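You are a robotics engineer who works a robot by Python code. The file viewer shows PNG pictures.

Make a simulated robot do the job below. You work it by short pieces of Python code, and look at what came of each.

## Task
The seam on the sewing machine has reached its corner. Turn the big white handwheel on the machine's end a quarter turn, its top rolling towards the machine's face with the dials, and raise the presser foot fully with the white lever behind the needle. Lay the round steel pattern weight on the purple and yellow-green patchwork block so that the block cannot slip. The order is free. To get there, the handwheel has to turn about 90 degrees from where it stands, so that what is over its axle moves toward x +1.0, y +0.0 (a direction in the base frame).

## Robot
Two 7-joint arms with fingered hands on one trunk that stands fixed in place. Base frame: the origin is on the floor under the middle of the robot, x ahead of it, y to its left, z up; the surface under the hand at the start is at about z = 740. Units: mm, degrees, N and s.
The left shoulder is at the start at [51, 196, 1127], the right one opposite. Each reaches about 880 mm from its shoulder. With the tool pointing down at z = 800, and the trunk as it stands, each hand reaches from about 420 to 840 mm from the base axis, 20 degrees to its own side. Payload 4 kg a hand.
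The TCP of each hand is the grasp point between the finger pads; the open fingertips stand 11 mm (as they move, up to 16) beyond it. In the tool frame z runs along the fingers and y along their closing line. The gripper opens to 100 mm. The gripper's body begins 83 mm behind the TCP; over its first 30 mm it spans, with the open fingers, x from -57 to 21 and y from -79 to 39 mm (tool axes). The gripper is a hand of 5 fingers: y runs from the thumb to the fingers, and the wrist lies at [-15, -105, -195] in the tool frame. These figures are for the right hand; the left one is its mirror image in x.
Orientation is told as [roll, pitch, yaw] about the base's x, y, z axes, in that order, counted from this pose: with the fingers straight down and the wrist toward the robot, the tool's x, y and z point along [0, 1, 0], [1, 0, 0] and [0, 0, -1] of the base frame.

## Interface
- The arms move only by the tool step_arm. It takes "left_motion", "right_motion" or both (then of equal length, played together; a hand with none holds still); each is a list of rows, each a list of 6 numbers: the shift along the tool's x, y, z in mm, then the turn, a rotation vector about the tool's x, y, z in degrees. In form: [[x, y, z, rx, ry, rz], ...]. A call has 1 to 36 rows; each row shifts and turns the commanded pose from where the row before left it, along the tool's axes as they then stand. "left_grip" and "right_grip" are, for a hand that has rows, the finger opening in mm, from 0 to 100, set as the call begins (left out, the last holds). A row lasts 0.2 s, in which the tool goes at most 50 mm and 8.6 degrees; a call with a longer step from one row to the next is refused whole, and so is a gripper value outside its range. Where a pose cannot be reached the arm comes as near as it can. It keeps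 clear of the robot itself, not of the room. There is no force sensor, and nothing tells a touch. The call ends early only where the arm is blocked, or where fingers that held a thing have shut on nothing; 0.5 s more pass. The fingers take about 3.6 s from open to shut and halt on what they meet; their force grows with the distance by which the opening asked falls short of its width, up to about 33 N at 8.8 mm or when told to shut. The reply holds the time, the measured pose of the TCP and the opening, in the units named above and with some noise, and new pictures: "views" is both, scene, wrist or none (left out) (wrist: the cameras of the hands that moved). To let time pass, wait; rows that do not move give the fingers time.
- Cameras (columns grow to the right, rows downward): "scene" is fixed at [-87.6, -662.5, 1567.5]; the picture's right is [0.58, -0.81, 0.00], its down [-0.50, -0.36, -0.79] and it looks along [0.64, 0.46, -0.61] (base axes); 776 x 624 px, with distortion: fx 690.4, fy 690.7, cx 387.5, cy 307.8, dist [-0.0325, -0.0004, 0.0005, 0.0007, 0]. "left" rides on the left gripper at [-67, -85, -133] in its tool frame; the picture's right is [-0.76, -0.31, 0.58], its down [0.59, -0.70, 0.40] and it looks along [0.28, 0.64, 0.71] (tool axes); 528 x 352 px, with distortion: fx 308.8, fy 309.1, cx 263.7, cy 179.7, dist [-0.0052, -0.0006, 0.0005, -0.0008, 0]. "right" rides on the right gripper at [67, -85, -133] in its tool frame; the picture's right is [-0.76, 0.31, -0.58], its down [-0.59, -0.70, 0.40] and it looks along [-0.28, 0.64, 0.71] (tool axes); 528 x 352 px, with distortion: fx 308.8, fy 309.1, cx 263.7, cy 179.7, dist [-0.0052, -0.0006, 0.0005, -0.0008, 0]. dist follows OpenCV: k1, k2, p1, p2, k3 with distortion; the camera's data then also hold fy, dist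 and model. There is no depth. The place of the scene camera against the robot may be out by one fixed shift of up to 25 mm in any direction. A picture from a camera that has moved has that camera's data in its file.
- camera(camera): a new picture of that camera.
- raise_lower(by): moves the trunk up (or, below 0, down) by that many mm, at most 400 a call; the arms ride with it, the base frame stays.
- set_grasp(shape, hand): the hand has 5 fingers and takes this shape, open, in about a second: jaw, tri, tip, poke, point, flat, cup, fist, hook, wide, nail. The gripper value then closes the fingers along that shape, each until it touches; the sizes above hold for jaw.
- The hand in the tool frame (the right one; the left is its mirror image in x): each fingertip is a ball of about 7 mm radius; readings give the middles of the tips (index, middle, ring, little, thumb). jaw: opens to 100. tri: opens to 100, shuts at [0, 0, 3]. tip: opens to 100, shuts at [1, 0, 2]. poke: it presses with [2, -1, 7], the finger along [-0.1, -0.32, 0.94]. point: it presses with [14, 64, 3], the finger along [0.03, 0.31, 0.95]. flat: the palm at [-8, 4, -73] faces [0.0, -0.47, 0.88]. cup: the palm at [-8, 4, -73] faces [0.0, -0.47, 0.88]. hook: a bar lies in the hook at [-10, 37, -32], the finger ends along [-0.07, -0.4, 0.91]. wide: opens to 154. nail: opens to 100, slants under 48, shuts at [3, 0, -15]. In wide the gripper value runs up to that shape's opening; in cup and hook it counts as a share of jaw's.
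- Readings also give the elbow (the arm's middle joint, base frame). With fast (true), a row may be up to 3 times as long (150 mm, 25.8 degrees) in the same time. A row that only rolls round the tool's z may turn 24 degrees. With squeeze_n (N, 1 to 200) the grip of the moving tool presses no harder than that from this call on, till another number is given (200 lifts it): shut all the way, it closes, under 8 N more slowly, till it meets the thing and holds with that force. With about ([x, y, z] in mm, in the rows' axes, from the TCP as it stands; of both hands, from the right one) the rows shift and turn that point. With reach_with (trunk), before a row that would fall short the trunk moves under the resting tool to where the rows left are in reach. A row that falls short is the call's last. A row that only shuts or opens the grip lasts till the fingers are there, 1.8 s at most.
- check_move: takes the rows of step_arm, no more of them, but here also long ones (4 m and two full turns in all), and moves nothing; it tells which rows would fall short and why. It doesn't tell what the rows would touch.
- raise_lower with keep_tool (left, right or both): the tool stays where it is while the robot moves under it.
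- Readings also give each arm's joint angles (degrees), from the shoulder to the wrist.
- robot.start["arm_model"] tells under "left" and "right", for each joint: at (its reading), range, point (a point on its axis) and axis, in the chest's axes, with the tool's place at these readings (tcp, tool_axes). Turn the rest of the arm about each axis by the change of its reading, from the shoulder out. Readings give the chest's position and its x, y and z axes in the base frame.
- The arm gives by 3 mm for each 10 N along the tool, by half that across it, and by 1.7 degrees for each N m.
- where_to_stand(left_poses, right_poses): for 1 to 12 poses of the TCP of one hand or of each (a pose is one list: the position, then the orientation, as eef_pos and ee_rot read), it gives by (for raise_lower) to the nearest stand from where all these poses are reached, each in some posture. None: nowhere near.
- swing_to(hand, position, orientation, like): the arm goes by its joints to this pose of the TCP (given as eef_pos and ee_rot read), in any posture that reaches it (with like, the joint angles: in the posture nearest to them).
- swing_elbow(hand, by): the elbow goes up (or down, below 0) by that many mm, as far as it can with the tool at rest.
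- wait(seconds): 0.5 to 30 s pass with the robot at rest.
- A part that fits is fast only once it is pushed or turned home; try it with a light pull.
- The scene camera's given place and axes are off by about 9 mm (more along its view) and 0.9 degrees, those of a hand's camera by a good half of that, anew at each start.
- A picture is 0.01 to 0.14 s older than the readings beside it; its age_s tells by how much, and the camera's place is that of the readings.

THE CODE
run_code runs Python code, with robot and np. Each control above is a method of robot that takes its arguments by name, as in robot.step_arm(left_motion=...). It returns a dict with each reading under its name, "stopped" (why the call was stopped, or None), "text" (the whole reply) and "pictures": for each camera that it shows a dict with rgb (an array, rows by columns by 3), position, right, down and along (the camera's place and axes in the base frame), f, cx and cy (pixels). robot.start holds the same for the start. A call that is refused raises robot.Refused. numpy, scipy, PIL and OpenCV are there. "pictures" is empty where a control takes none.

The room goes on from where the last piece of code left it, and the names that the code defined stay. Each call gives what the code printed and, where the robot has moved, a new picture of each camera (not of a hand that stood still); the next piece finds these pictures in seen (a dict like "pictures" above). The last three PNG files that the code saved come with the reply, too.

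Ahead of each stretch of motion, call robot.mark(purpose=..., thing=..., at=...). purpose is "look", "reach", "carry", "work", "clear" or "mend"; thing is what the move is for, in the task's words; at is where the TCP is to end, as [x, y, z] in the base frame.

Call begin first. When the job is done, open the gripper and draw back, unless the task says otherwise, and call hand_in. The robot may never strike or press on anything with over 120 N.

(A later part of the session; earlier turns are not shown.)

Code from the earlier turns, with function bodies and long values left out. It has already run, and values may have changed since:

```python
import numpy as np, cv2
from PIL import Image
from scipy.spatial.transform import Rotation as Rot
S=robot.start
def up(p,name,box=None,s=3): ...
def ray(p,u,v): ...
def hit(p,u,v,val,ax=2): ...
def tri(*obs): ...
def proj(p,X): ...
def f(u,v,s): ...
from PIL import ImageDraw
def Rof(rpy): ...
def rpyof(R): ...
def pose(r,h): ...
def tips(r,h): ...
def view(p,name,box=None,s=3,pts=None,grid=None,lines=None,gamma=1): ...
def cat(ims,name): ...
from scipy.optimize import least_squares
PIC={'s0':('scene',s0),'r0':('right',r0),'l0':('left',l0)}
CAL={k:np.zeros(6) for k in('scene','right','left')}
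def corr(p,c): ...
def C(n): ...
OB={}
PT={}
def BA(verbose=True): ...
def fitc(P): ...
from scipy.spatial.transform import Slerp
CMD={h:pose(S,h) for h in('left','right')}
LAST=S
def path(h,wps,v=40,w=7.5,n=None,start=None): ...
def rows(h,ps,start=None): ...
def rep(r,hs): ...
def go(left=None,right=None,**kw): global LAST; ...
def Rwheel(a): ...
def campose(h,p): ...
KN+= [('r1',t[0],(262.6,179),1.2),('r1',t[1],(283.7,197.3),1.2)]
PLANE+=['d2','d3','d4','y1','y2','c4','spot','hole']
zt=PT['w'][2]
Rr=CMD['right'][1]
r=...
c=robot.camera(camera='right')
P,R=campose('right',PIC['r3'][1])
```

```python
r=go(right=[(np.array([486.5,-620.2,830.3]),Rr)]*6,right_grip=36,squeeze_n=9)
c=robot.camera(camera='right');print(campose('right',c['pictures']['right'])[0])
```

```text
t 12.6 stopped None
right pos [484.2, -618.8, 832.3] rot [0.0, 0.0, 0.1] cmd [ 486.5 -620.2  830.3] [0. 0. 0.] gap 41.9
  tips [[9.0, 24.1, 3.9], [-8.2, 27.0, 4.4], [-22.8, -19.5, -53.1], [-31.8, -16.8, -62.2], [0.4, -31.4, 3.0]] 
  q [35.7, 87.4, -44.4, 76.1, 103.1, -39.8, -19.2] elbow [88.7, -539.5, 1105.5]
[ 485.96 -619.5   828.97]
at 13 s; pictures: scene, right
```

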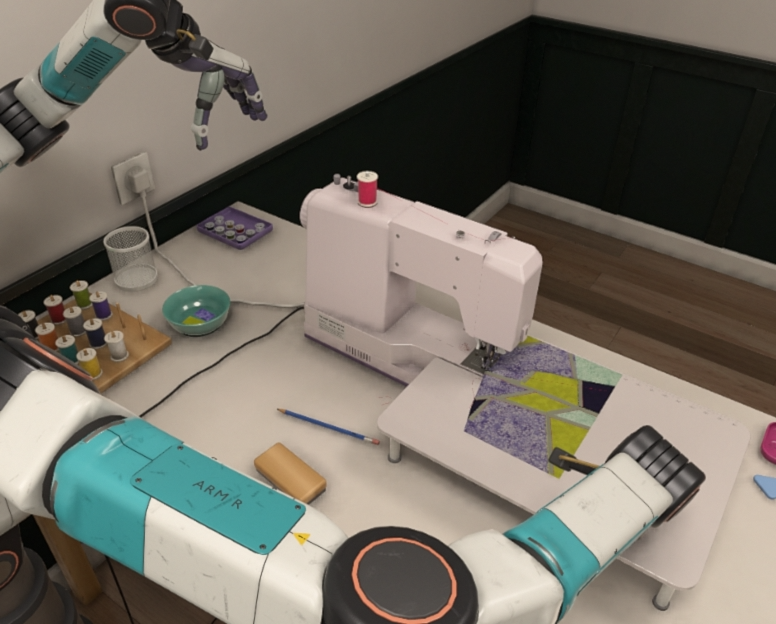

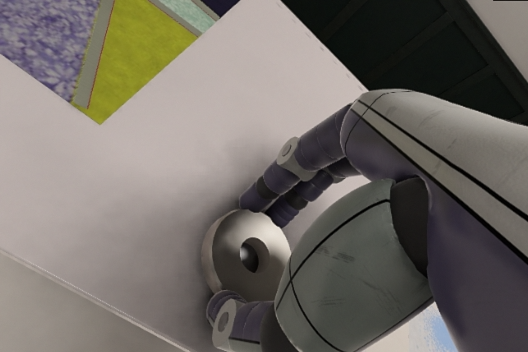

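```python
before=seen['right']
robot.mark(purpose='carry',thing='round steel pattern weight',at=[580,-465,832])
r=go(right=[(np.array([486.5,-620.2,z]),Rr) for z in(834,841,849,856)])
c=robot.camera(camera='right');print(campose('right',c['pictures']['right'])[0])
cat([view(before,None,(170,150,330,352),5,gamma=.6),view(c['pictures']['right'],None,(170,150,330,352),5,gamma=.6)],'a.png')
```

```text
t 13.7 stopped None
right pos [486.5, -621.0, 856.1] rot [0.0, 0.0, 0.1] cmd [ 486.5 -620.2  856. ] [0. 0. 0.] gap 41.5
  tips [[9.0, 24.1, 3.9], [-8.2, 27.0, 4.4], [-22.5, -19.2, -55.7], [-31.8, -16.8, -62.2], [0.4, -31.4, 3.0]] 
  q [36.9, 88.9, -43.0, 77.1, 102.8, -42.4, -18.2] elbow [85.6, -538.2, 1115.2]
[ 485.34 -620.16  855.13]
at 14 s; pictures: scene, right, a.png
```

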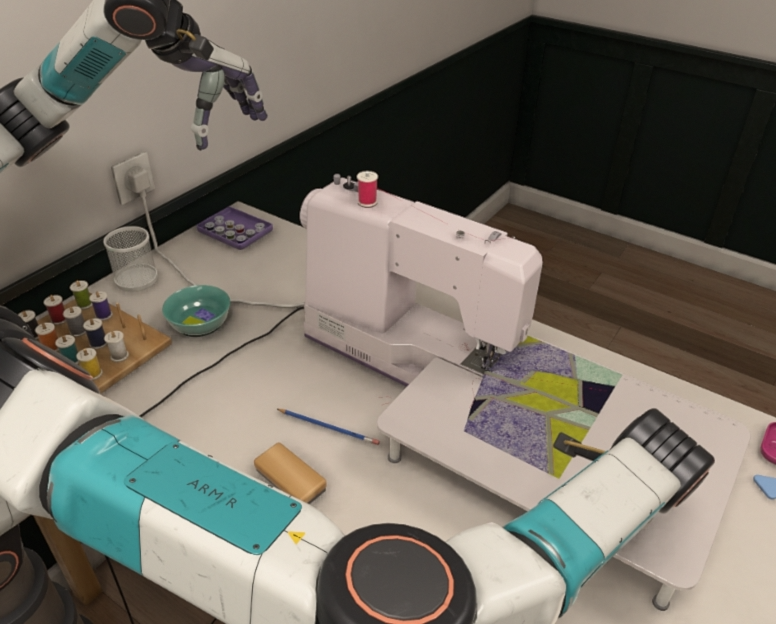

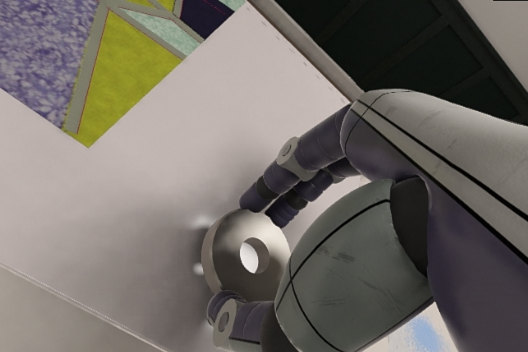

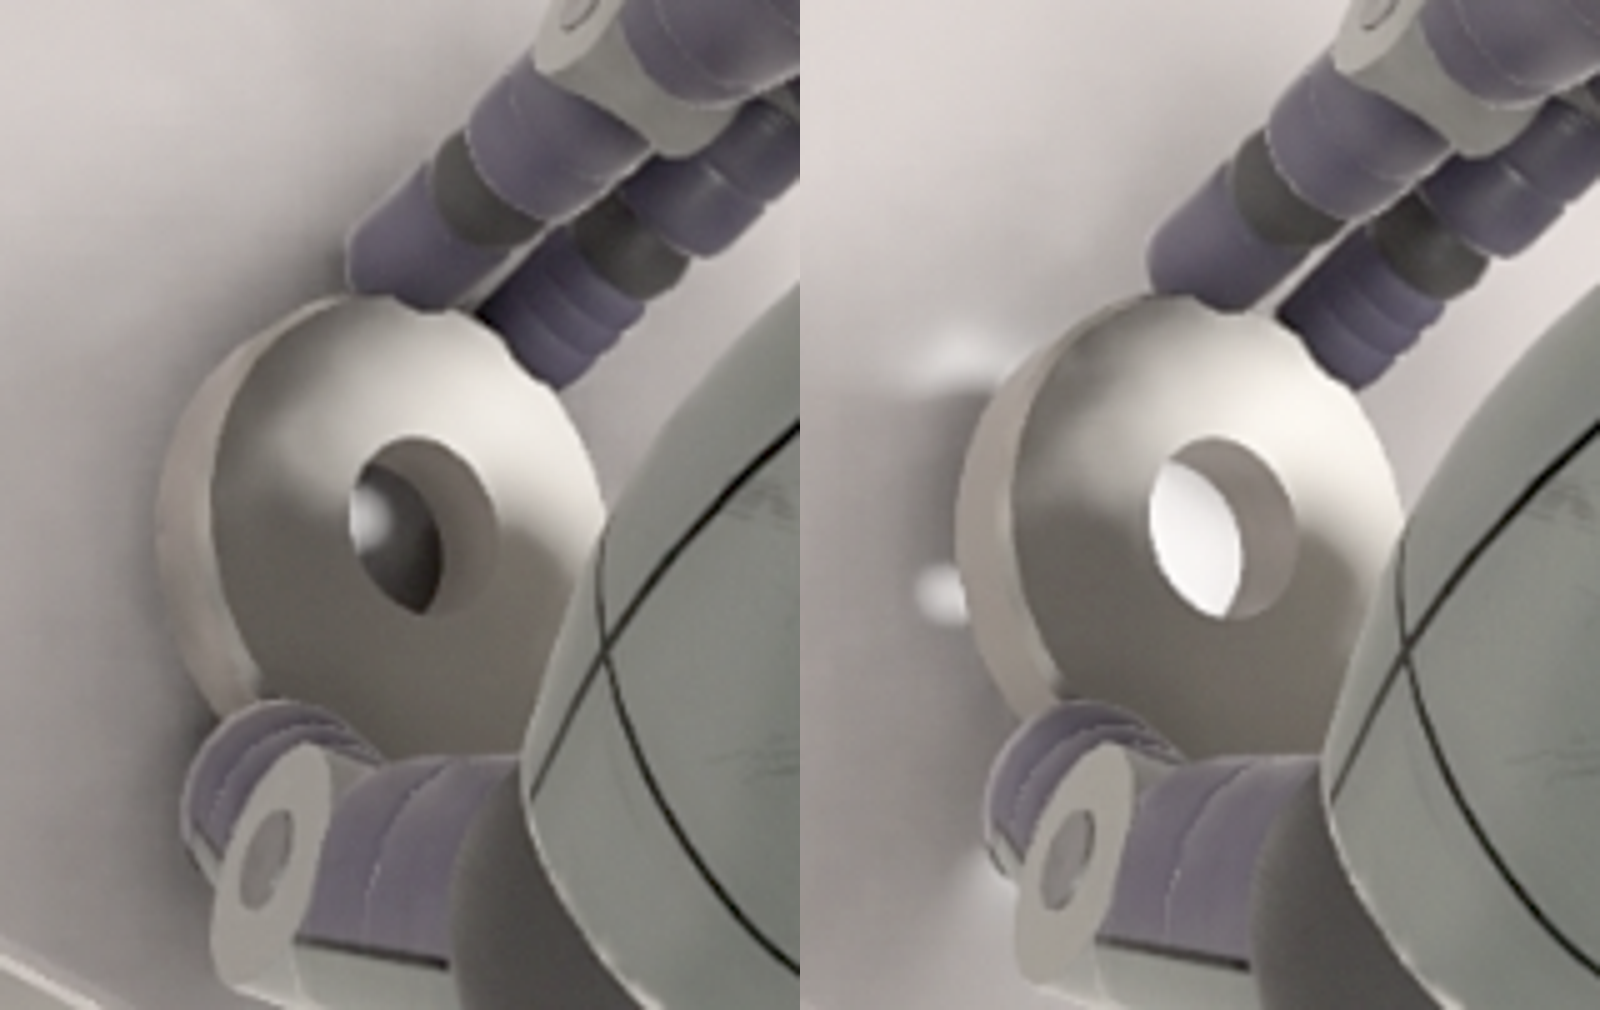

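```python
def snap(cam,name,n=6):
    ps=[robot.camera(camera=cam)['pictures'][cam] for _ in range(n)]
    q=dict(ps[-1])
    for k in('position','right','down','along'): q[k]=np.mean([p[k] for p in ps],0)
    q['rgb']=np.mean([p['rgb'] for p in ps],0).round().astype(np.uint8)
    PIC[name]=(cam,q)
    if cam!='scene':
        P,R=campose(cam,q);print(name,'tcp',P,rpyof(R),'sd',np.std([p['position'] for p in ps],0))
    return q
r=go(right=path('right',[((580,-472,858),(0,0,15)),((585,-464,845),None)],v=28)+[(np.array([585,-464,z]),Rof((0,0,15))) for z in(839,834.5,832.3)])
snap('right','r4',4)
view(C('r4'),'a.png',(100,0,330,130),7,grid=10,gamma=.8)
```

```text
t 16.4 stopped None
right pos [583.4, -464.5, 833.3] rot [0.0, 0.0, 14.9] cmd [ 585.  -464.   832.3] [ 0.  0. 15.] gap 41.5
  tips [[9.0, 24.1, 3.9], [-8.2, 27.0, 4.4], [-22.5, -19.2, -55.7], [-31.8, -16.8, -62.2], [0.4, -31.4, 3.0]] 
  q [48.1, 67.8, -41.0, 80.7, 80.4, -54.3, -11.7] elbow [166.7, -506.1, 1031.2]
r4 tcp [ 583.6  -464.8   834.05] [ 0.01 -0.18 14.98] sd [0. 0. 0.]
at 16 s; pictures: scene, right, a.png
```

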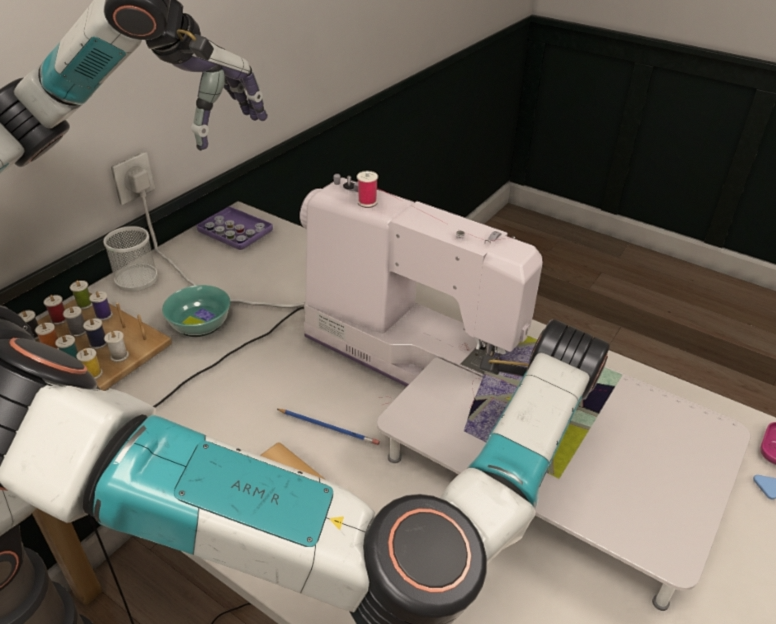

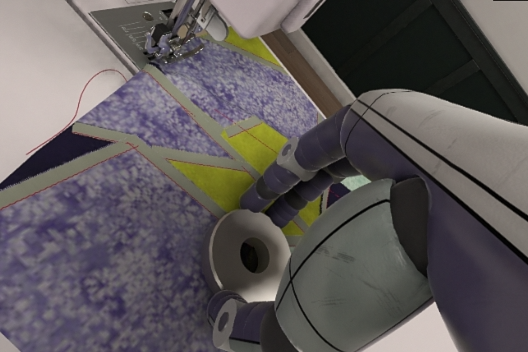

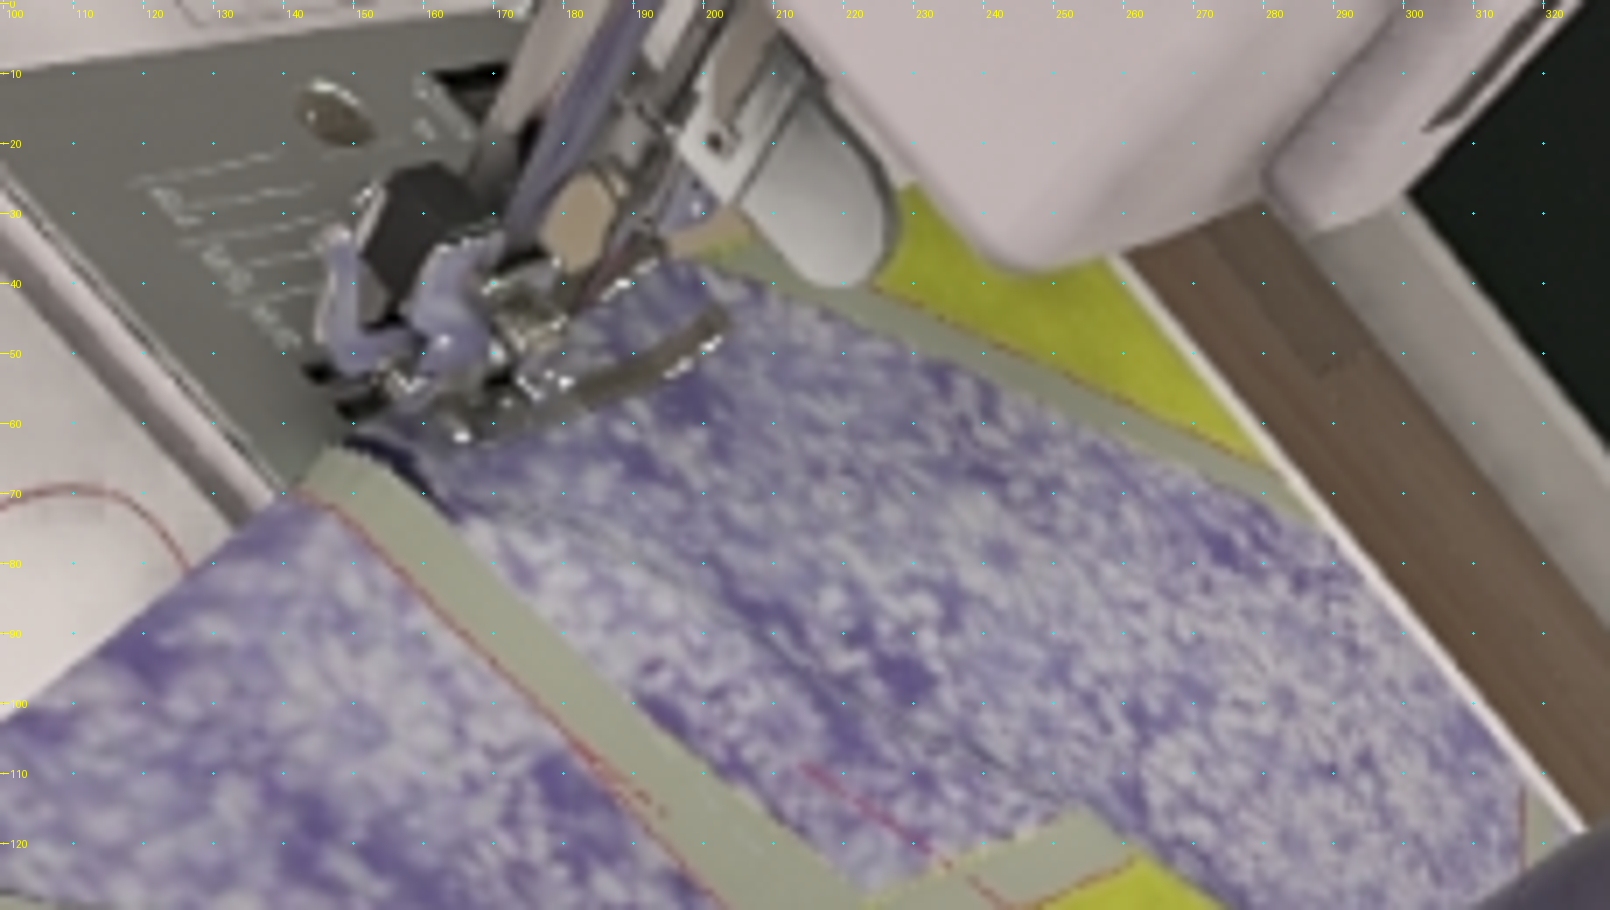

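```python
OB['hole']['r4']=(147.3,16);OB['plate']['r4']=(85.5,12.5)
import inspect
src_z=822.0
def BA(verbose=True):
    names=[n for n in OB if len(OB[n])>=2]
    X0=[tri(*[(C(k),*uv) for k,uv in OB[n].items()])[0] for n in names]
    cams=['scene','right','left']
    used=sorted({k for n in names for k in OB[n] if k[0]!='s'})
    x0=np.concatenate([CAL[c] for c in cams]+[DP.get(k,np.zeros(3)) for k in used]+X0);m=18+3*len(used)
    def res(x,det=False):
        cal={c:x[6*i:6*i+6] for i,c in enumerate(cams)}
        P={n:corr(p,cal[k]) for n,(k,p) in PIC.items()}
        r=[cal['scene']/np.array([14,14,16,.6,.6,.6]),cal['right']/np.array([3,3,6,.35,.35,.35]),cal['left']/np.array([3,3,6,.35,.35,.35]),x[18:m]/.9]
        D={}
        for j,(k,X,uv,s) in enumerate(KN):
            e=(proj(P[k],X)[0]-uv); r.append(e/s); D[('kn',j,k)]=e
        for k,d in zip(used,x[18:m].reshape(-1,3)):P[k]['position']=P[k]['position']+d
        X=x[m:].reshape(-1,3)
        for n,Xi in zip(names,X):
            for k,uv in OB[n].items():
                e=proj(P[k],Xi)[0]-uv; r.append(e/.7); D[(n,k)]=e
        z=np.array([X[names.index(n),2] for n in PLANE if n in names]); r.append((z-822)/1.)
        return D if det else np.concatenate(r)
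    o=least_squares(res,x0,loss='soft_l1',x_scale='jac',max_nfev=30)
    for i,c in enumerate(cams):CAL[c]=o.x[6*i:6*i+6]
    for k,d in zip(used,o.x[18:m].reshape(-1,3)):DP[k]=d
    sd=np.sqrt(np.diag(np.linalg.pinv(o.jac.T@o.jac)))[m:].reshape(-1,3)
    for n,X,s in zip(names,o.x[m:].reshape(-1,3),sd):
        PT[n]=X
        if verbose is True or (verbose and n in verbose): print(n,X,s)
    print(CAL,DP); print({k:v.round(1) for k,v in res(o.x,True).items() if np.abs(v).max()>1.5})
DP={}
def C(n):
    k,p=PIC[n]; q=corr(p,CAL[k]); q['position']=q['position']+DP.get(n,0); return q
OB['leverA']={'s1':(477,348),'r0':(169.3,126)}
OB['sq']={'s1':(463.5,329),'r0':(152.5,93)}
OB['shank']={'s1':(491,353),'r4':(182,31)}
OB['dk']={'s0':f(948,799,2),'r0':(159,179),'r4':(71,130)};
BA(['leverA','sq','shank','headb','hole','plate','knob','pin','spool','basec','w','screw','dk','c1','c2'])
print(proj(C('r4'),PT['leverA']))
view(C('r4'),'a.png',(0,0,330,250),4,pts=[PT['plate'],PT['hole'],PT['yel'],PT['headb'],PT['dk']],grid=10,gamma=.8)
```

```text
c1 [ 497.66 -385.78  822.12] [1.44 1.04 0.97]
c2 [ 497.51 -527.03  821.99] [1.19 0.8  0.89]
headb [ 617.53 -387.4   883.25] [3.16 1.13 3.14]
plate [ 611.72 -313.44  822.26] [1.52 1.3  0.99]
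screw [ 616.97 -289.43  955.55] [4.53 1.89 4.03]
knob [ 664.96  -41.44 1037.26] [2.89 2.06 2.42]
pin [ 666.18  -64.92 1042.79] [2.83 2.07 2.3 ]
w [ 485.93 -620.88  829.79] [1.79 1.1  2.3 ]
hole [ 647.68 -322.34  822.  ] [1.62 1.12 0.91]
spool [ 643.76 -116.14 1068.4 ] [2.79 2.09 2.28]
basec [592.07 -13.74 745.33] [3.59 2.92 4.26]
leverA [ 626.63 -332.24  854.14] [3.93 1.49 4.09]
sq [ 692.73 -274.24  817.97] [5.54 2.25 5.42]
shank [ 647.88 -346.6   835.54] [7.74 3.86 6.38]
dk [ 561.27 -368.12  819.77] [1.75 1.18 2.39]
{'scene': array([-9.27, 22.25, 10.61, -0.24,  1.05, -0.03]), 'right': array([ 4.44,  1.16, 13.51,  0.58,  0.32, -0.12]), 'left': array([ 3.58,  0.86, -2.96, -0.13,  0.62, -0.  ])} {'l0': array([ 0.02, -0.09,  0.  ]), 'r0': array([ 0.37, -0.01,  0.4 ]), 'r1': array([ 0.34,  0.37, -0.31]), 'r2': array([-1.  ,  0.18, -0.14]), 'r4': array([-0.02, -0.25, -0.23])}
{('kn', 8, 's0'): array([ 0.3, -2.6]), ('kn', 9, 'r0'): array([-1. ,  1.8])}
[[149.3  -11.16]]
at 16 s; pictures: a.png
```

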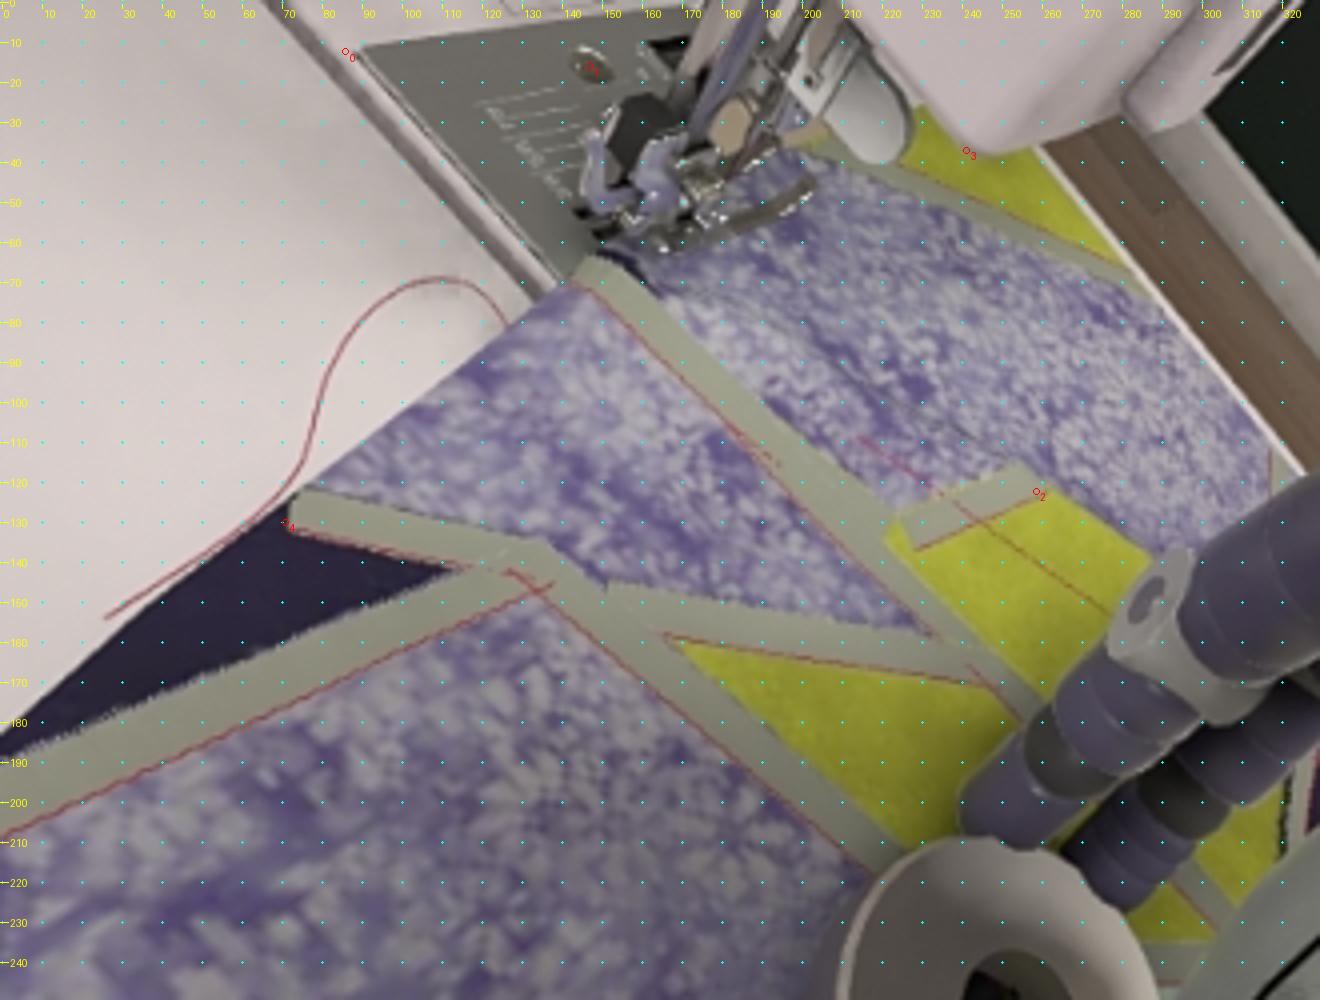

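```python
robot.mark(purpose='clear',thing='round steel pattern weight',at=[583,-464,860])
R15=Rof((0,0,15))
r=go(right=[(np.array([585,-464,z]),R15) for z in(833.8,834,834.3,835,838,846,858)],right_grip=58,squeeze_n=200)
robot.mark(purpose='reach',thing='white presser foot lever',at=[555,-370,872])
r=go(right=path('right',[((560,-440,880),(0,-12,12)),((555,-370,872),(0,-35,0))],v=25,w=7))
snap('right','r5',4)
view(C('r5'),'a.png',(100,60,330,280),6,grid=10,gamma=.8,pts=[PT['leverA'],PT['headb'],PT['plate'],PT['hole']])
```

```text
t 18.3 stopped None
right pos [583.3, -463.7, 861.2] rot [-0.1, -0.1, 14.9] cmd [ 585 -464  858] [ 0.  0. 15.] gap 57.5
  tips [[9.6, 35.9, 4.2], [-7.6, 35.7, 4.4], [-23.3, -17.0, -40.7], [-33.1, -16.0, -50.0], [-0.5, -36.2, 2.7]] 
  q [50.2, 68.6, -40.1, 82.1, 80.4, -57.3, -10.5] elbow [165.1, -510.0, 1039.6]
t 20.2 stopped None
right pos [554.6, -369.4, 871.2] rot [0.0, -35.0, 0.0] cmd [ 555. -370.  872.] [  0. -35.  -0.] gap 57.5
  tips [[9.6, 35.9, 4.2], [-7.6, 35.7, 4.4], [-23.0, -16.4, -40.7], [-33.3, -16.0, -48.5], [-0.5, -36.2, 2.7]] 
  q [11.8, 79.2, -27.1, 118.4, -6.4, -33.0, 85.6] elbow [87.1, -531.0, 1054.4]
r5 tcp [ 555.52 -368.61  870.17] [  0.03 -34.91  -0.15] sd [0. 0. 0.]
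at 20 s; pictures: scene, right, a.png
```

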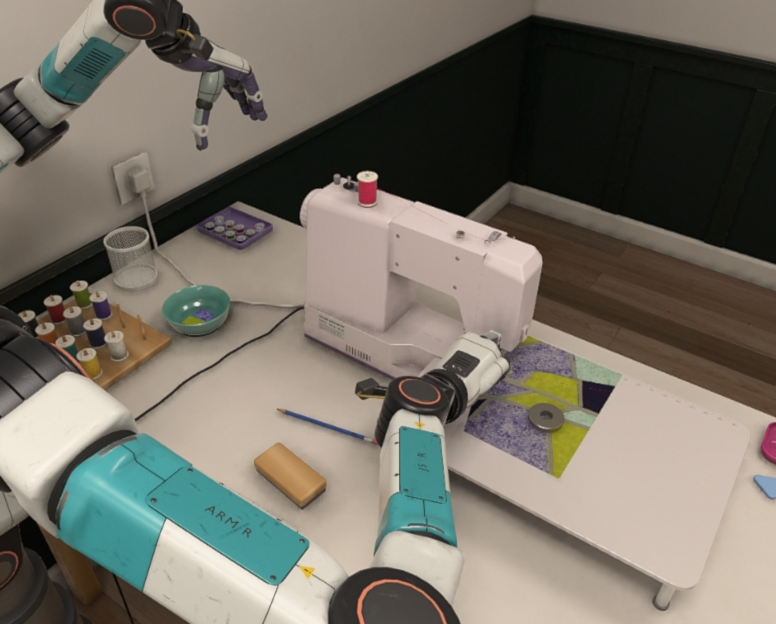

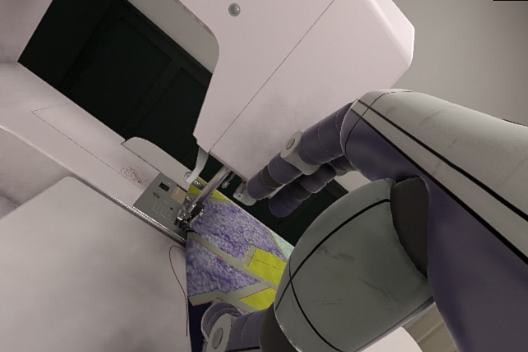

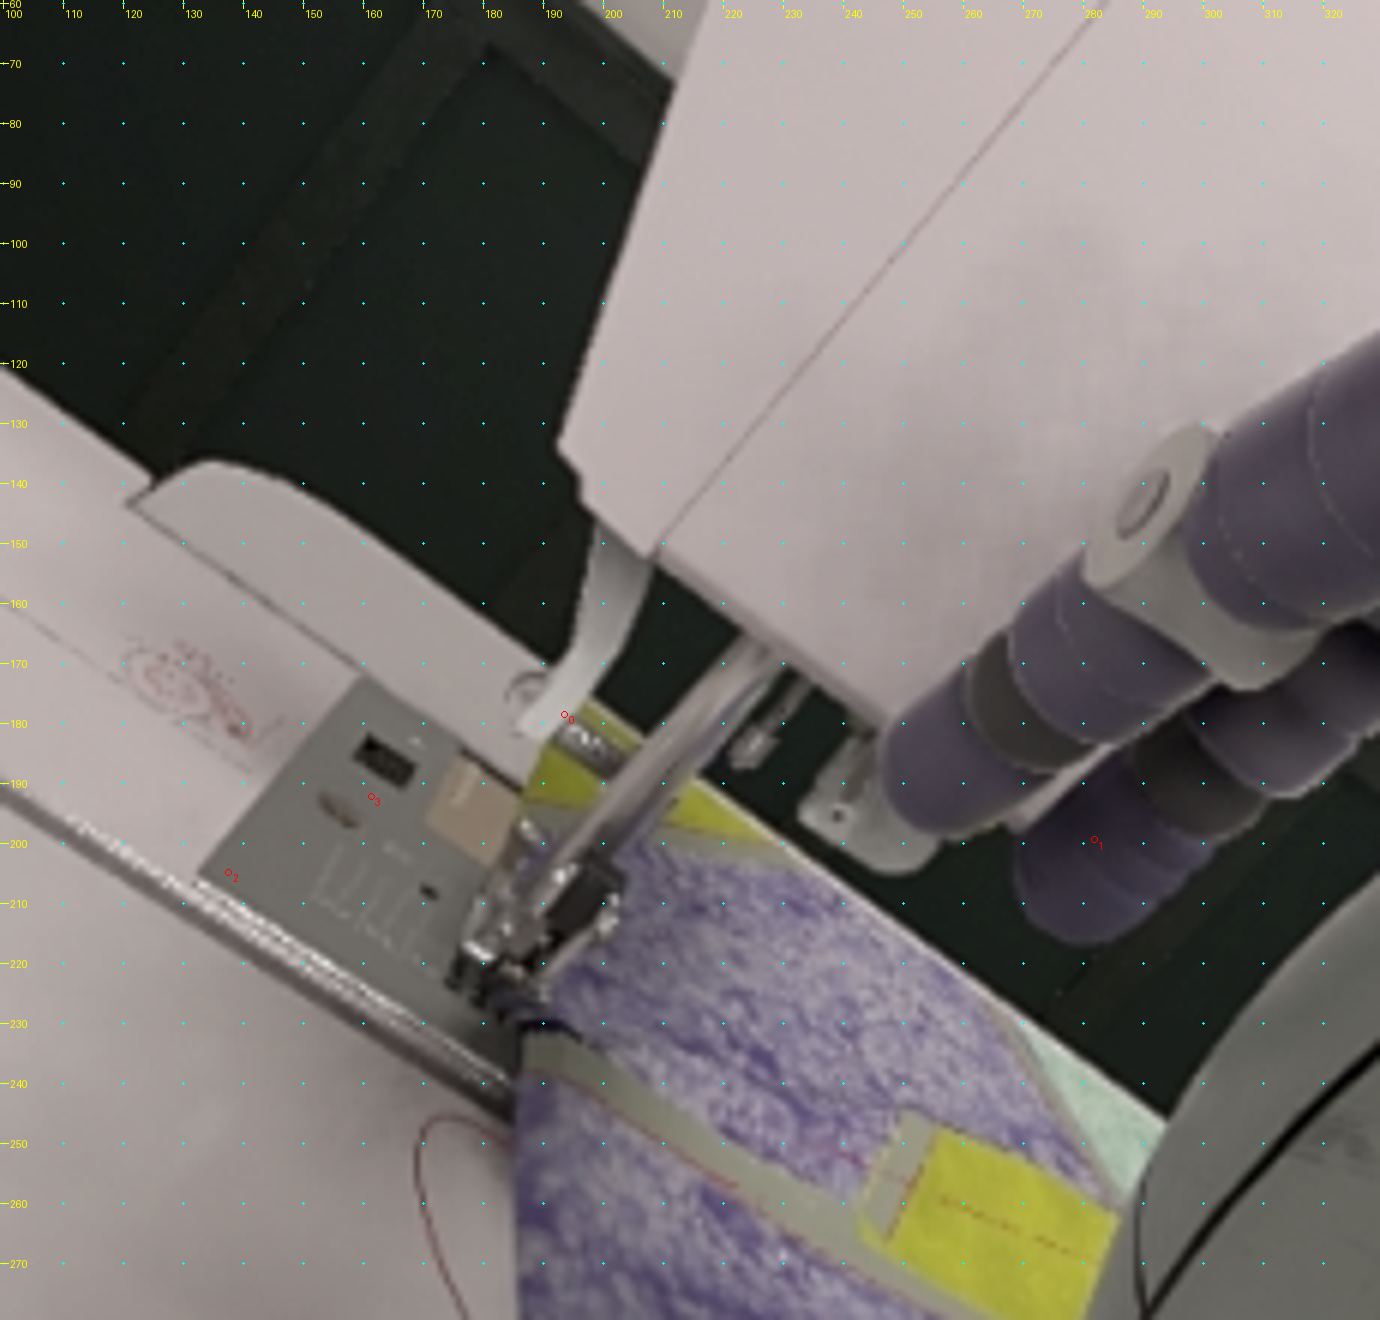

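```python
OB['hole']['r5']=(155.8,194.3);OB['plate']['r5']=(132.3,205.2);OB['plate']['r4']=(88.5,11.5);OB['yel']['r5']=(255.5,247.5);OB['yel']['r4']=(262,121.8)
OB['spot']['r5']=(139.3,181.2);OB['sq']['r5']=(120.5,143.2);PLANE.append('sq')
OB['leverA']={'s1':(477,348.3),'r0':(169.0,126.5),'r5':(187.3,181.5)}
OB['seam']={'r5':(208.5,151),'s1':(473.5,336.5),'r0':(171,118)}
OB['thr']={'r5':(239,195.4),'r4':(201.7,19.7)}
OB['screw']['r5']=(234.3,9.3)
del OB['shank']
BA(['leverA','sq','seam','thr','headb','hole','plate','knob','pin','spool','basec','w','screw','screw2','dk','c1','c2'])
def rect(p,ax,val,ur,vr,s=10,g=10,gamma=.8):
    # ax=0: plane x=val, right=-y, up=z ; ax=1: plane y=val, right=x, up=z ; ax=2: right=-y, up=x
    U=np.linspace(ur[0],ur[1],int(abs(ur[1]-ur[0])*s));V=np.linspace(vr[0],vr[1],int(abs(vr[1]-vr[0])*s))
    A,B=np.meshgrid(U,V);K=np.full_like(A,val)
    X=np.stack({0:(K,A,B),1:(A,K,B),2:(B,A,K)}[ax],-1).reshape(-1,3)
    uv=proj(p,X).reshape(len(V),len(U),2).astype(np.float32)
    a=cv2.remap(np.asarray(p['rgb']).astype(np.uint8),uv[...,0],uv[...,1],cv2.INTER_CUBIC)
    im=Image.fromarray((255*(a/255.)**gamma).astype(np.uint8));d=ImageDraw.Draw(im)
    for u in range(int(np.ceil(min(ur)/g))*g,int(max(ur)),g):
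        x=abs(u-ur[0])*s;d.text((x,0),str(u),fill='red')
        for v in range(int(np.ceil(min(vr)/g))*g,int(max(vr)),g):
            y=abs(v-vr[0])*s;d.ellipse([x-1,y-1,x+1,y+1],fill='cyan');d.text((0,y),str(v),fill='red')
    return im
xl=PT['leverA'][0]
cat([rect(C(k),0,xl,(-305,-370),(910,820),9) for k in('r5','s1','r0')],'a.png')
view(C('r5'),'b.png',(175,125,235,200),16,grid=5)
```

```text
c1 [ 498.1  -385.68  822.13] [1.44 1.01 0.97]
c2 [ 498.02 -526.98  821.93] [1.17 0.79 0.9 ]
headb [ 617.77 -387.26  883.47] [3.15 1.09 3.12]
plate [ 613.87 -312.44  821.72] [1.41 0.85 0.74]
screw [ 617.55 -289.72  955.27] [1.54 0.84 0.94]
knob [ 664.97  -41.37 1037.47] [2.88 2.06 2.41]
pin [ 666.18  -64.84 1042.98] [2.83 2.06 2.3 ]
w [ 486.41 -620.69  829.84] [1.75 1.09 2.25]
screw2 [ 616.53 -289.71 1006.18] [4.72 1.88 3.69]
hole [ 648.35 -321.41  821.08] [1.59 0.9  0.91]
spool [ 643.77 -116.06 1068.53] [2.78 2.09 2.27]
basec [592.46 -13.56 745.47] [3.56 2.91 4.24]
leverA [ 628.22 -331.46  852.08] [2.03 0.83 1.16]
sq [ 689.76 -274.26  821.3 ] [2.32 1.07 1.07]
dk [ 560.62 -368.3   820.69] [1.74 1.1  2.31]
seam [ 618.24 -328.36  881.35] [1.85 0.8  1.  ]
thr [ 623.94 -364.67  867.98] [1.54 0.81 0.84]
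{'scene': array([-9.01, 23.11, 11.08, -0.18,  1.04, -0.07]), 'right': array([ 4.58,  1.39, 14.15,  0.69,  0.31, -0.11]), 'left': array([ 3.84,  0.91, -3.  , -0.11,  0.55, -0.02])} {'l0': array([ 0.03, -0.1 ,  0.02]), 'r0': array([ 0.06, -0.09,  0.39]), 'r1': array([ 0.42,  0.59, -0.23]), 'r2': array([-0.85,  0.45, -0.04]), 'r4': array([-0.48,  0.27, -0.46]), 'r5': array([ 0.67, -0.98,  2.49])}
{('kn', 8, 's0'): array([ 0.2, -2.7]), ('kn', 9, 'r0'): array([-1.1,  1.9])}
at 20 s; pictures: a.png, b.png
```

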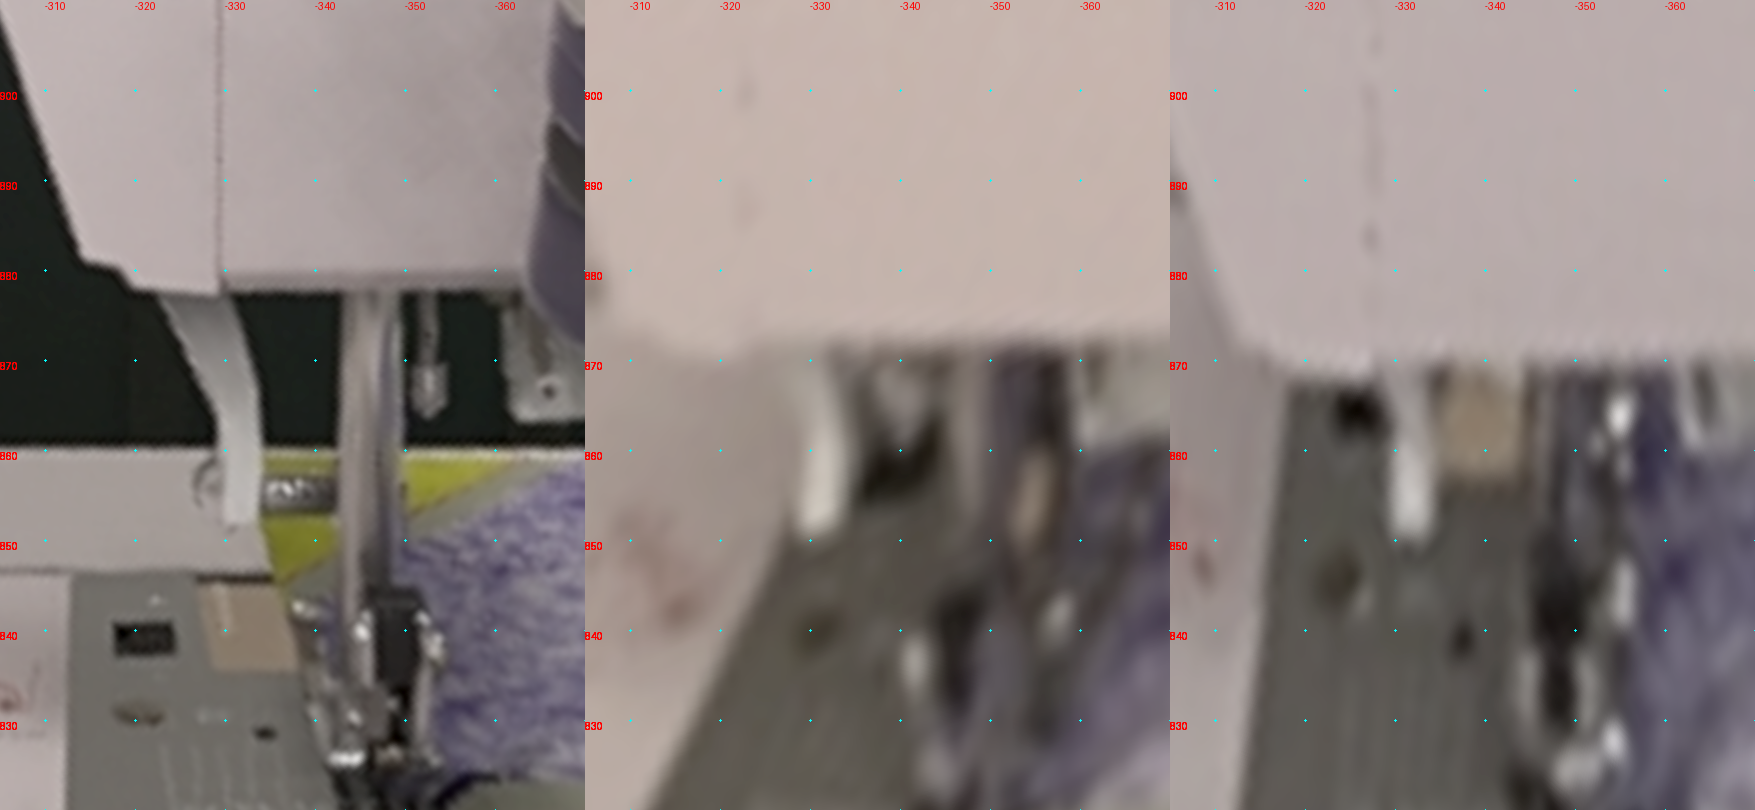

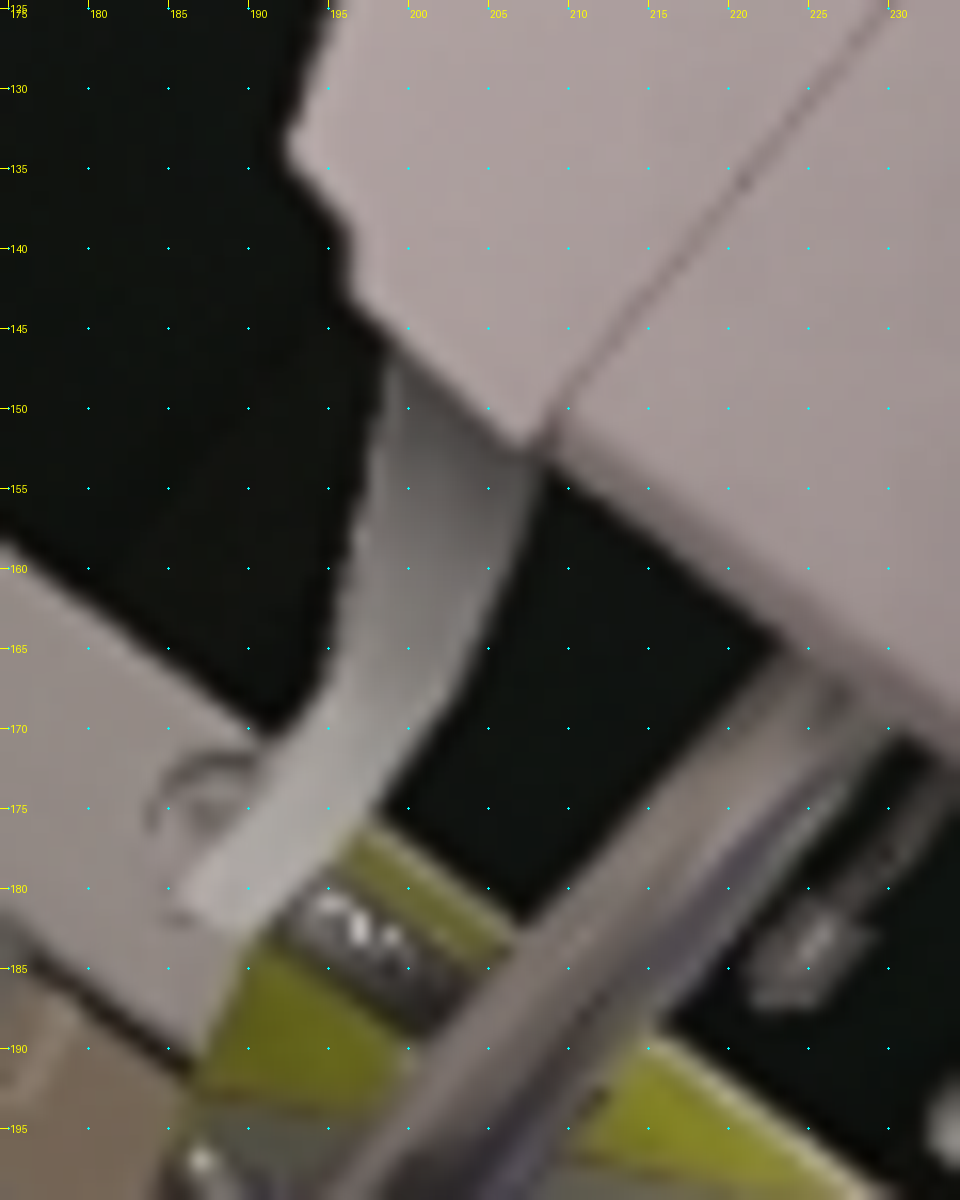

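```python
print('socket',tri((C('s0'),*f(222,336,2)),(C('l0'),*f(355,1008,3))),tri((C('s0'),*f(293,305,2)),(C('l0'),*f(483,1012,3))))
print('cup',hit(C('s0'),135,277,745),'cuptop',[hit(C('s0'),126,239,z) for z in(830,845,860)],'rack',hit(C('s0'),171,341,755),hit(C('s0'),79,286,815))
AM=S['arm_model']
def FK(h,q,r=None):
    r=r or LAST;m=AM[h];T=np.eye(4);pts=[]
    for i in range(7):
        p=np.array(m['point'][i]);a=np.array(m['axis'][i]);pts.append(T[:3,:3]@p+T[:3,3])
        Rm=Rot.from_rotvec(a/np.linalg.norm(a)*np.radians(q[i]-m['at'][i])).as_matrix();J=np.eye(4);J[:3,:3]=Rm;J[:3,3]=p-Rm@p;T=T@J
    A=np.array(r['chest axes']).T;c=np.array(r['chest position'])
    return c+A@(T[:3,:3]@m['tcp']+T[:3,3]),A@T[:3,:3]@np.array(m['tool_axes']).T,c+np.array(pts)@A.T
def IK(h,q,P,R):
    q=np.array(q,float);lo,hi=np.array(AM[h]['range']).T
    def e(q):
        p,Q,_=FK(h,q);return np.r_[P-p,200*Rot.from_matrix(R@Q.T).as_rotvec()]
    for _ in range(25):
        e0=e(q)
        if np.linalg.norm(e0)<.05:break
        J=np.stack([(e0-e(q+np.eye(7)[i]*.01))/.01 for i in range(7)],1)
        q=np.clip(q+J.T@np.linalg.solve(J@J.T+.02*np.eye(6),e0),lo,hi)
    return q,np.linalg.norm(e(q))
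def sim(h,ps,q=None,every=2):
    q=LAST[h+'_joint angles'] if q is None else q
    for i,(P,R) in enumerate(ps):
        q,er=IK(h,q,P,R)
        if i%every==0 or i==len(ps)-1:
            pts=FK(h,q)[2];print(i,P.round(),q.round(),round(er,1),'elbow',pts[3].round(),'wrist',pts[5].round())
    return q
print(LAST['chest position'],LAST['left_joint angles'],LAST['left_eef_pos'],FK('right',LAST['right_joint angles'])[0])
sim('right',path('right',[((465,-600,945),(0,0,0)),((475,-617,885),None)],start=pose(S,'right')),S['right_joint angles'],20)
for a in(30,10):
    ps=path('left',[((650,55,975),Rwheel(a)),((658,0,963),None)])+[(np.array([658,0,963.]),Rwheel(a-k*15)) for k in range(1,7)]
    sim('left',ps)
```

```text
socket (array([786. , 736.9, 763. ]), [21.2, 21.2]) (array([ 585.5,  296.5, 1007.8]), [17.0, 17.0])
cup [534.53 374.65 745.  ] cuptop [array([538.79, 378.77, 830.  ]), array([525.4 , 356.94, 845.  ]), array([512.01, 335.1 , 860.  ])] rack [437.96 157.52 755.  ] [403.13 343.28 815.  ]
[31.8, 0.0, 1128.7] [94.5, 22.6, -51.5, 103.4, 57.4, -115.2, 61.1] [541.9, 46.7, 1138.6] [ 554.77 -369.1   872.2 ]
0 [ 385. -430. 1112.] [ 45. 122. -25. 120. 110. -57.  17.] 0.0 elbow [ -33. -495. 1276.] wrist [ 280. -445. 1307.]
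9 [ 475. -617.  885.] [ 37.  93. -43.  81. 105. -43. -17.] 0.0 elbow [  71. -540. 1138.] wrist [ 370. -632. 1080.]
0 [ 546.   48. 1133.] [  93.   24.  -51.  104.   57. -113.   61.] 0.0 elbow [ 375.  313. 1129.] wrist [ 439.   71. 1326.]
2 [ 566.   51. 1102.] [ 82.  30. -45. 109.  56. -98.  61.] 0.0 elbow [ 355.  350. 1074.] wrist [ 450.  124. 1277.]
4 [ 585.   53. 1074.] [ 70.  35. -38. 111.  56. -81.  58.] 0.0 elbow [ 325.  376. 1020.] wrist [ 465.  171. 1219.]
6 [ 602.   54. 1048.] [ 58.  37. -33. 109.  60. -63.  52.] 0.0 elbow [292. 388. 972.] wrist [ 483.  209. 1154.]
8 [ 617.   55. 1024.] [ 48.  36. -28. 104.  70. -46.  39.] 0.0 elbow [265. 384. 933.] wrist [ 504.  236. 1083.]
10 [ 632.   55. 1003.] [ 42.  30. -24.  94.  93. -37.  14.] 0.0 elbow [251. 360. 898.] wrist [ 528.  251. 1011.]
12 [645.  55. 983.] [ 38.  19. -15.  81. 113. -43. -13.] 0.0 elbow [249. 302. 865.] wrist [555. 253. 939.]
14 [656.  15. 966.] [ 39.  10. -13.  72. 118. -46. -24.] 0.0 elbow [260. 251. 858.] wrist [573. 210. 900.]
16 [658.   0. 963.] [ 40.  16. -23.  79. 111. -35.   1.] 0.0 elbow [259. 281. 866.] wrist [560. 195. 921.]
18 [658.   0. 963.] [ 52.  32. -46.  86.  94. -27.  60.] 0.0 elbow [283. 359. 931.] wrist [553. 195. 976.]
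20 [658.   0. 963.] [ 63.  34. -54.  84.  93. -43.  94.] 0.0 elbow [310. 368. 979.] wrist [ 573.  195. 1027.]
21 [658.   0. 963.] [ 67.  32. -55.  79.  98. -53. 103.] 0.0 elbow [325. 360. 996.] wrist [ 592.  195. 1047.]
0 [ 546.   48. 1133.] [  93.   24.  -50.  104.   57. -113.   61.] 0.0 elbow [ 376.  313. 1129.] wrist [ 440.   71. 1326.]
2 [ 568.   51. 1099.] [ 82.  29. -44. 107.  57. -99.  63.] 0.0 elbow [ 357.  346. 1073.] wrist [ 459.  125. 1278.]
4 [ 588.   53. 1069.] [ 70.  33. -38. 108.  58. -84.  62.] 0.0 elbow [ 329.  369. 1019.] wrist [ 477.  172. 1220.]
6 [ 606.   54. 1041.] [ 58.  34. -31. 106.  62. -68.  58.] 0.0 elbow [298. 378. 970.] wrist [ 496.  210. 1155.]
8 [ 622.   55. 1017.] [ 48.  33. -26. 101.  70. -53.  50.] 0.0 elbow [271. 371. 928.] wrist [ 514.  236. 1084.]
10 [637.  55. 994.] [ 41.  28. -21.  93.  85. -43.  34.] 0.0 elbow [253. 347. 892.] wrist [ 532.  250. 1011.]
12 [651.  54. 974.] [ 37.  19. -15.  83. 103. -42.  14.] 0.0 elbow [246. 302. 863.] wrist [550. 249. 941.]
14 [658.  -0. 963.] [ 38.  14. -19.  81.  99. -38.  13.] 0.0 elbow [256. 270. 860.] wrist [557. 195. 930.]
16 [658.   0. 963.] [ 46.  25. -33.  87.  82. -40.  67.] 0.0 elbow [277. 328. 902.] wrist [554. 195. 985.]
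18 [658.   0. 963.] [ 55.  26. -37.  83.  82. -58.  96.] 0.0 elbow [307. 332. 940.] wrist [ 579.  195. 1034.]
20 [658.   0. 963.] [ 65.  23. -40.  70.  91. -77. 114.] 0.0 elbow [341. 310. 979.] wrist [ 625.  195. 1064.]
at 20 s; pictures: none, as the robot has not moved
```

```python
print([hit(C('s0'),*u,812).round() for u in[(87,354),(114,337),(65,341),(45,328),(26,316),(53,300),(79,286),(98,296)]], hit(C('s0'),118,359,757), hit(C('s0'),91,375,757))
print('socket',tri((C('s0'),*f(293,305,2)),(C('l0'),*f(355,1008,3))),tri((C('s0'),*f(307,374,2)),(C('l0'),*f(483,1012,3))))
for a,mid in((0,(650,50,1070)),(0,(620,50,1070)),(-10,(640,50,1060))):
    Rm=Slerp([0,1],Rot.from_matrix([CMD['left'][1],Rwheel(a)]))(.45).as_matrix()
    ps=path('left',[(mid,Rm),((658,40,966),Rwheel(a))])+[(np.array([658,0,963.]),Rwheel(a-k*15)) for k in range(0,7)]
    print(a,mid);sim('left',ps)
```

```text
[array([301., 183., 812.]), array([352., 182., 812.]), array([299., 238., 812.]), array([300., 293., 812.]), array([300., 348., 812.]), array([353., 349., 812.]), array([405., 347., 812.]), array([406., 295., 812.])] [353.31 192.62 757.  ] [302.47 197.04 757.  ]
socket (array([673.9, 452.3, 938.1]), [2.0, 2.0]) (array([664.9, 436.8, 868.1]), [1.1, 1.1])
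0 (650, 50, 1070)
0 [ 551.   48. 1135.] [  93.   23.  -51.  103.   57. -113.   61.] 0.0 elbow [ 376.  310. 1132.] wrist [ 446.   71. 1329.]
2 [ 602.   49. 1112.] [ 86.  26. -45.  97.  57. -99.  59.] 0.0 elbow [ 368.  327. 1091.] wrist [ 497.  119. 1295.]
4 [ 639.   50. 1088.] [ 77.  27. -40.  93.  59. -85.  58.] 0.0 elbow [ 356.  337. 1049.] wrist [ 534.  163. 1248.]
6 [ 651.   50. 1061.] [ 67.  29. -34.  93.  62. -73.  57.] 0.0 elbow [ 335.  346. 1002.] wrist [ 546.  198. 1189.]
8 [ 655.   48. 1033.] [ 57.  28. -28.  93.  67. -61.  55.] 0.0 elbow [308. 347. 954.] wrist [ 550.  223. 1120.]
10 [ 657.   45. 1003.] [ 47.  26. -23.  90.  76. -51.  48.] 0.0 elbow [281. 334. 910.] wrist [ 552.  236. 1045.]
12 [658.  41. 971.] [ 39.  20. -17.  85.  90. -44.  34.] 0.0 elbow [256. 303. 871.] wrist [553. 236. 964.]
14 [658.   0. 963.] [ 39.  15. -19.  84.  88. -40.  33.] 0.0 elbow [257. 277. 863.] wrist [553. 195. 948.]
16 [658.   0. 963.] [ 46.  22. -27.  86.  76. -51.  78.] 0.0 elbow [282. 310. 898.] wrist [ 559.  195. 1003.]
18 [658.   0. 963.] [ 55.  21. -30.  79.  79. -70. 102.] 0.0 elbow [316. 306. 935.] wrist [ 592.  195. 1047.]
20 [658.   0. 963.] [ 65.  17. -32.  63.  87. -88. 118.] 0.0 elbow [350. 282. 978.] wrist [ 643.  195. 1068.]
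0 (620, 50, 1070)
0 [ 548.   48. 1135.] [  93.   23.  -51.  103.   57. -113.   61.] 0.0 elbow [ 376.  311. 1131.] wrist [ 443.   71. 1329.]
2 [ 580.   49. 1112.] [  85.   27.  -45.  102.   58. -101.   62.] 0.0 elbow [ 365.  334. 1087.] wrist [ 475.  119. 1295.]
4 [ 607.   50. 1088.] [ 75.  30. -39. 101.  59. -88.  62.] 0.0 elbow [ 348.  349. 1041.] wrist [ 502.  163. 1248.]
6 [ 625.   50. 1061.] [ 65.  31. -33. 100.  62. -75.  61.] 0.0 elbow [325. 357. 994.] wrist [ 520.  198. 1189.]
8 [ 640.   48. 1033.] [ 55.  30. -27.  97.  67. -62.  57.] 0.0 elbow [300. 354. 948.] wrist [ 534.  223. 1120.]
10 [ 651.   45. 1003.] [ 46.  26. -22.  92.  75. -51.  49.] 0.0 elbow [277. 336. 907.] wrist [ 546.  236. 1045.]
12 [658.  41. 971.] [ 39.  20. -17.  85.  90. -44.  34.] 0.0 elbow [256. 304. 871.] wrist [552. 236. 964.]
14 [658.   0. 963.] [ 39.  15. -19.  84.  88. -40.  33.] 0.0 elbow [257. 277. 863.] wrist [553. 195. 948.]
16 [658.   0. 963.] [ 46.  22. -27.  86.  76. -51.  78.] 0.0 elbow [282. 310. 898.] wrist [ 559.  195. 1003.]
18 [658.   0. 963.] [ 55.  21. -30.  79.  79. -70. 102.] 0.0 elbow [316. 306. 935.] wrist [ 592.  195. 1047.]
20 [658.   0. 963.] [ 65.  17. -32.  63.  87. -88. 118.] 0.0 elbow [350. 282. 978.] wrist [ 643.  195. 1068.]
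-10 (640, 50, 1060)
0 [ 550.   48. 1134.] [  93.   23.  -51.  103.   57. -113.   61.] 0.0 elbow [ 376.  310. 1131.] wrist [ 445.   70. 1328.]
2 [ 595.   49. 1106.] [  85.   26.  -45.   98.   57. -100.   61.] 0.0 elbow [ 368.  327. 1089.] wrist [ 493.  117. 1292.]
4 [ 628.   50. 1079.] [ 77.  27. -40.  95.  59. -88.  61.] 0.0 elbow [ 355.  337. 1046.] wrist [ 529.  159. 1245.]
6 [ 643.   50. 1051.] [ 67.  29. -34.  94.  62. -77.  62.] 0.0 elbow [ 335.  346. 1001.] wrist [ 544.  194. 1188.]
8 [ 650.   48. 1024.] [ 58.  28. -28.  93.  67. -66.  61.] 0.0 elbow [311. 346. 956.] wrist [ 551.  220. 1123.]
10 [656.  45. 997.] [ 49.  26. -23.  90.  73. -56.  57.] 0.0 elbow [285. 334. 915.] wrist [ 554.  234. 1054.]
12 [658.  41. 970.] [ 41.  21. -18.  86.  83. -47.  49.] 0.0 elbow [261. 310. 878.] wrist [552. 236. 982.]
14 [658.   0. 963.] [ 40.  17. -20.  86.  80. -44.  50.] 0.0 elbow [262. 285. 869.] wrist [552. 195. 966.]
16 [658.   0. 963.] [ 48.  20. -25.  85.  73. -60.  86.] 0.0 elbow [291. 301. 903.] wrist [ 568.  195. 1019.]
18 [658.   0. 963.] [ 57.  18. -28.  75.  79. -78. 108.] 0.0 elbow [327. 291. 943.] wrist [ 608.  195. 1057.]
20 [658.   0. 963.] [ 68.  14. -29.  55.  87. -95. 123.] 0.0 elbow [361. 262. 990.] wrist [ 662.  195. 1069.]
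at 20 s; pictures: none, as the robot has not moved
```

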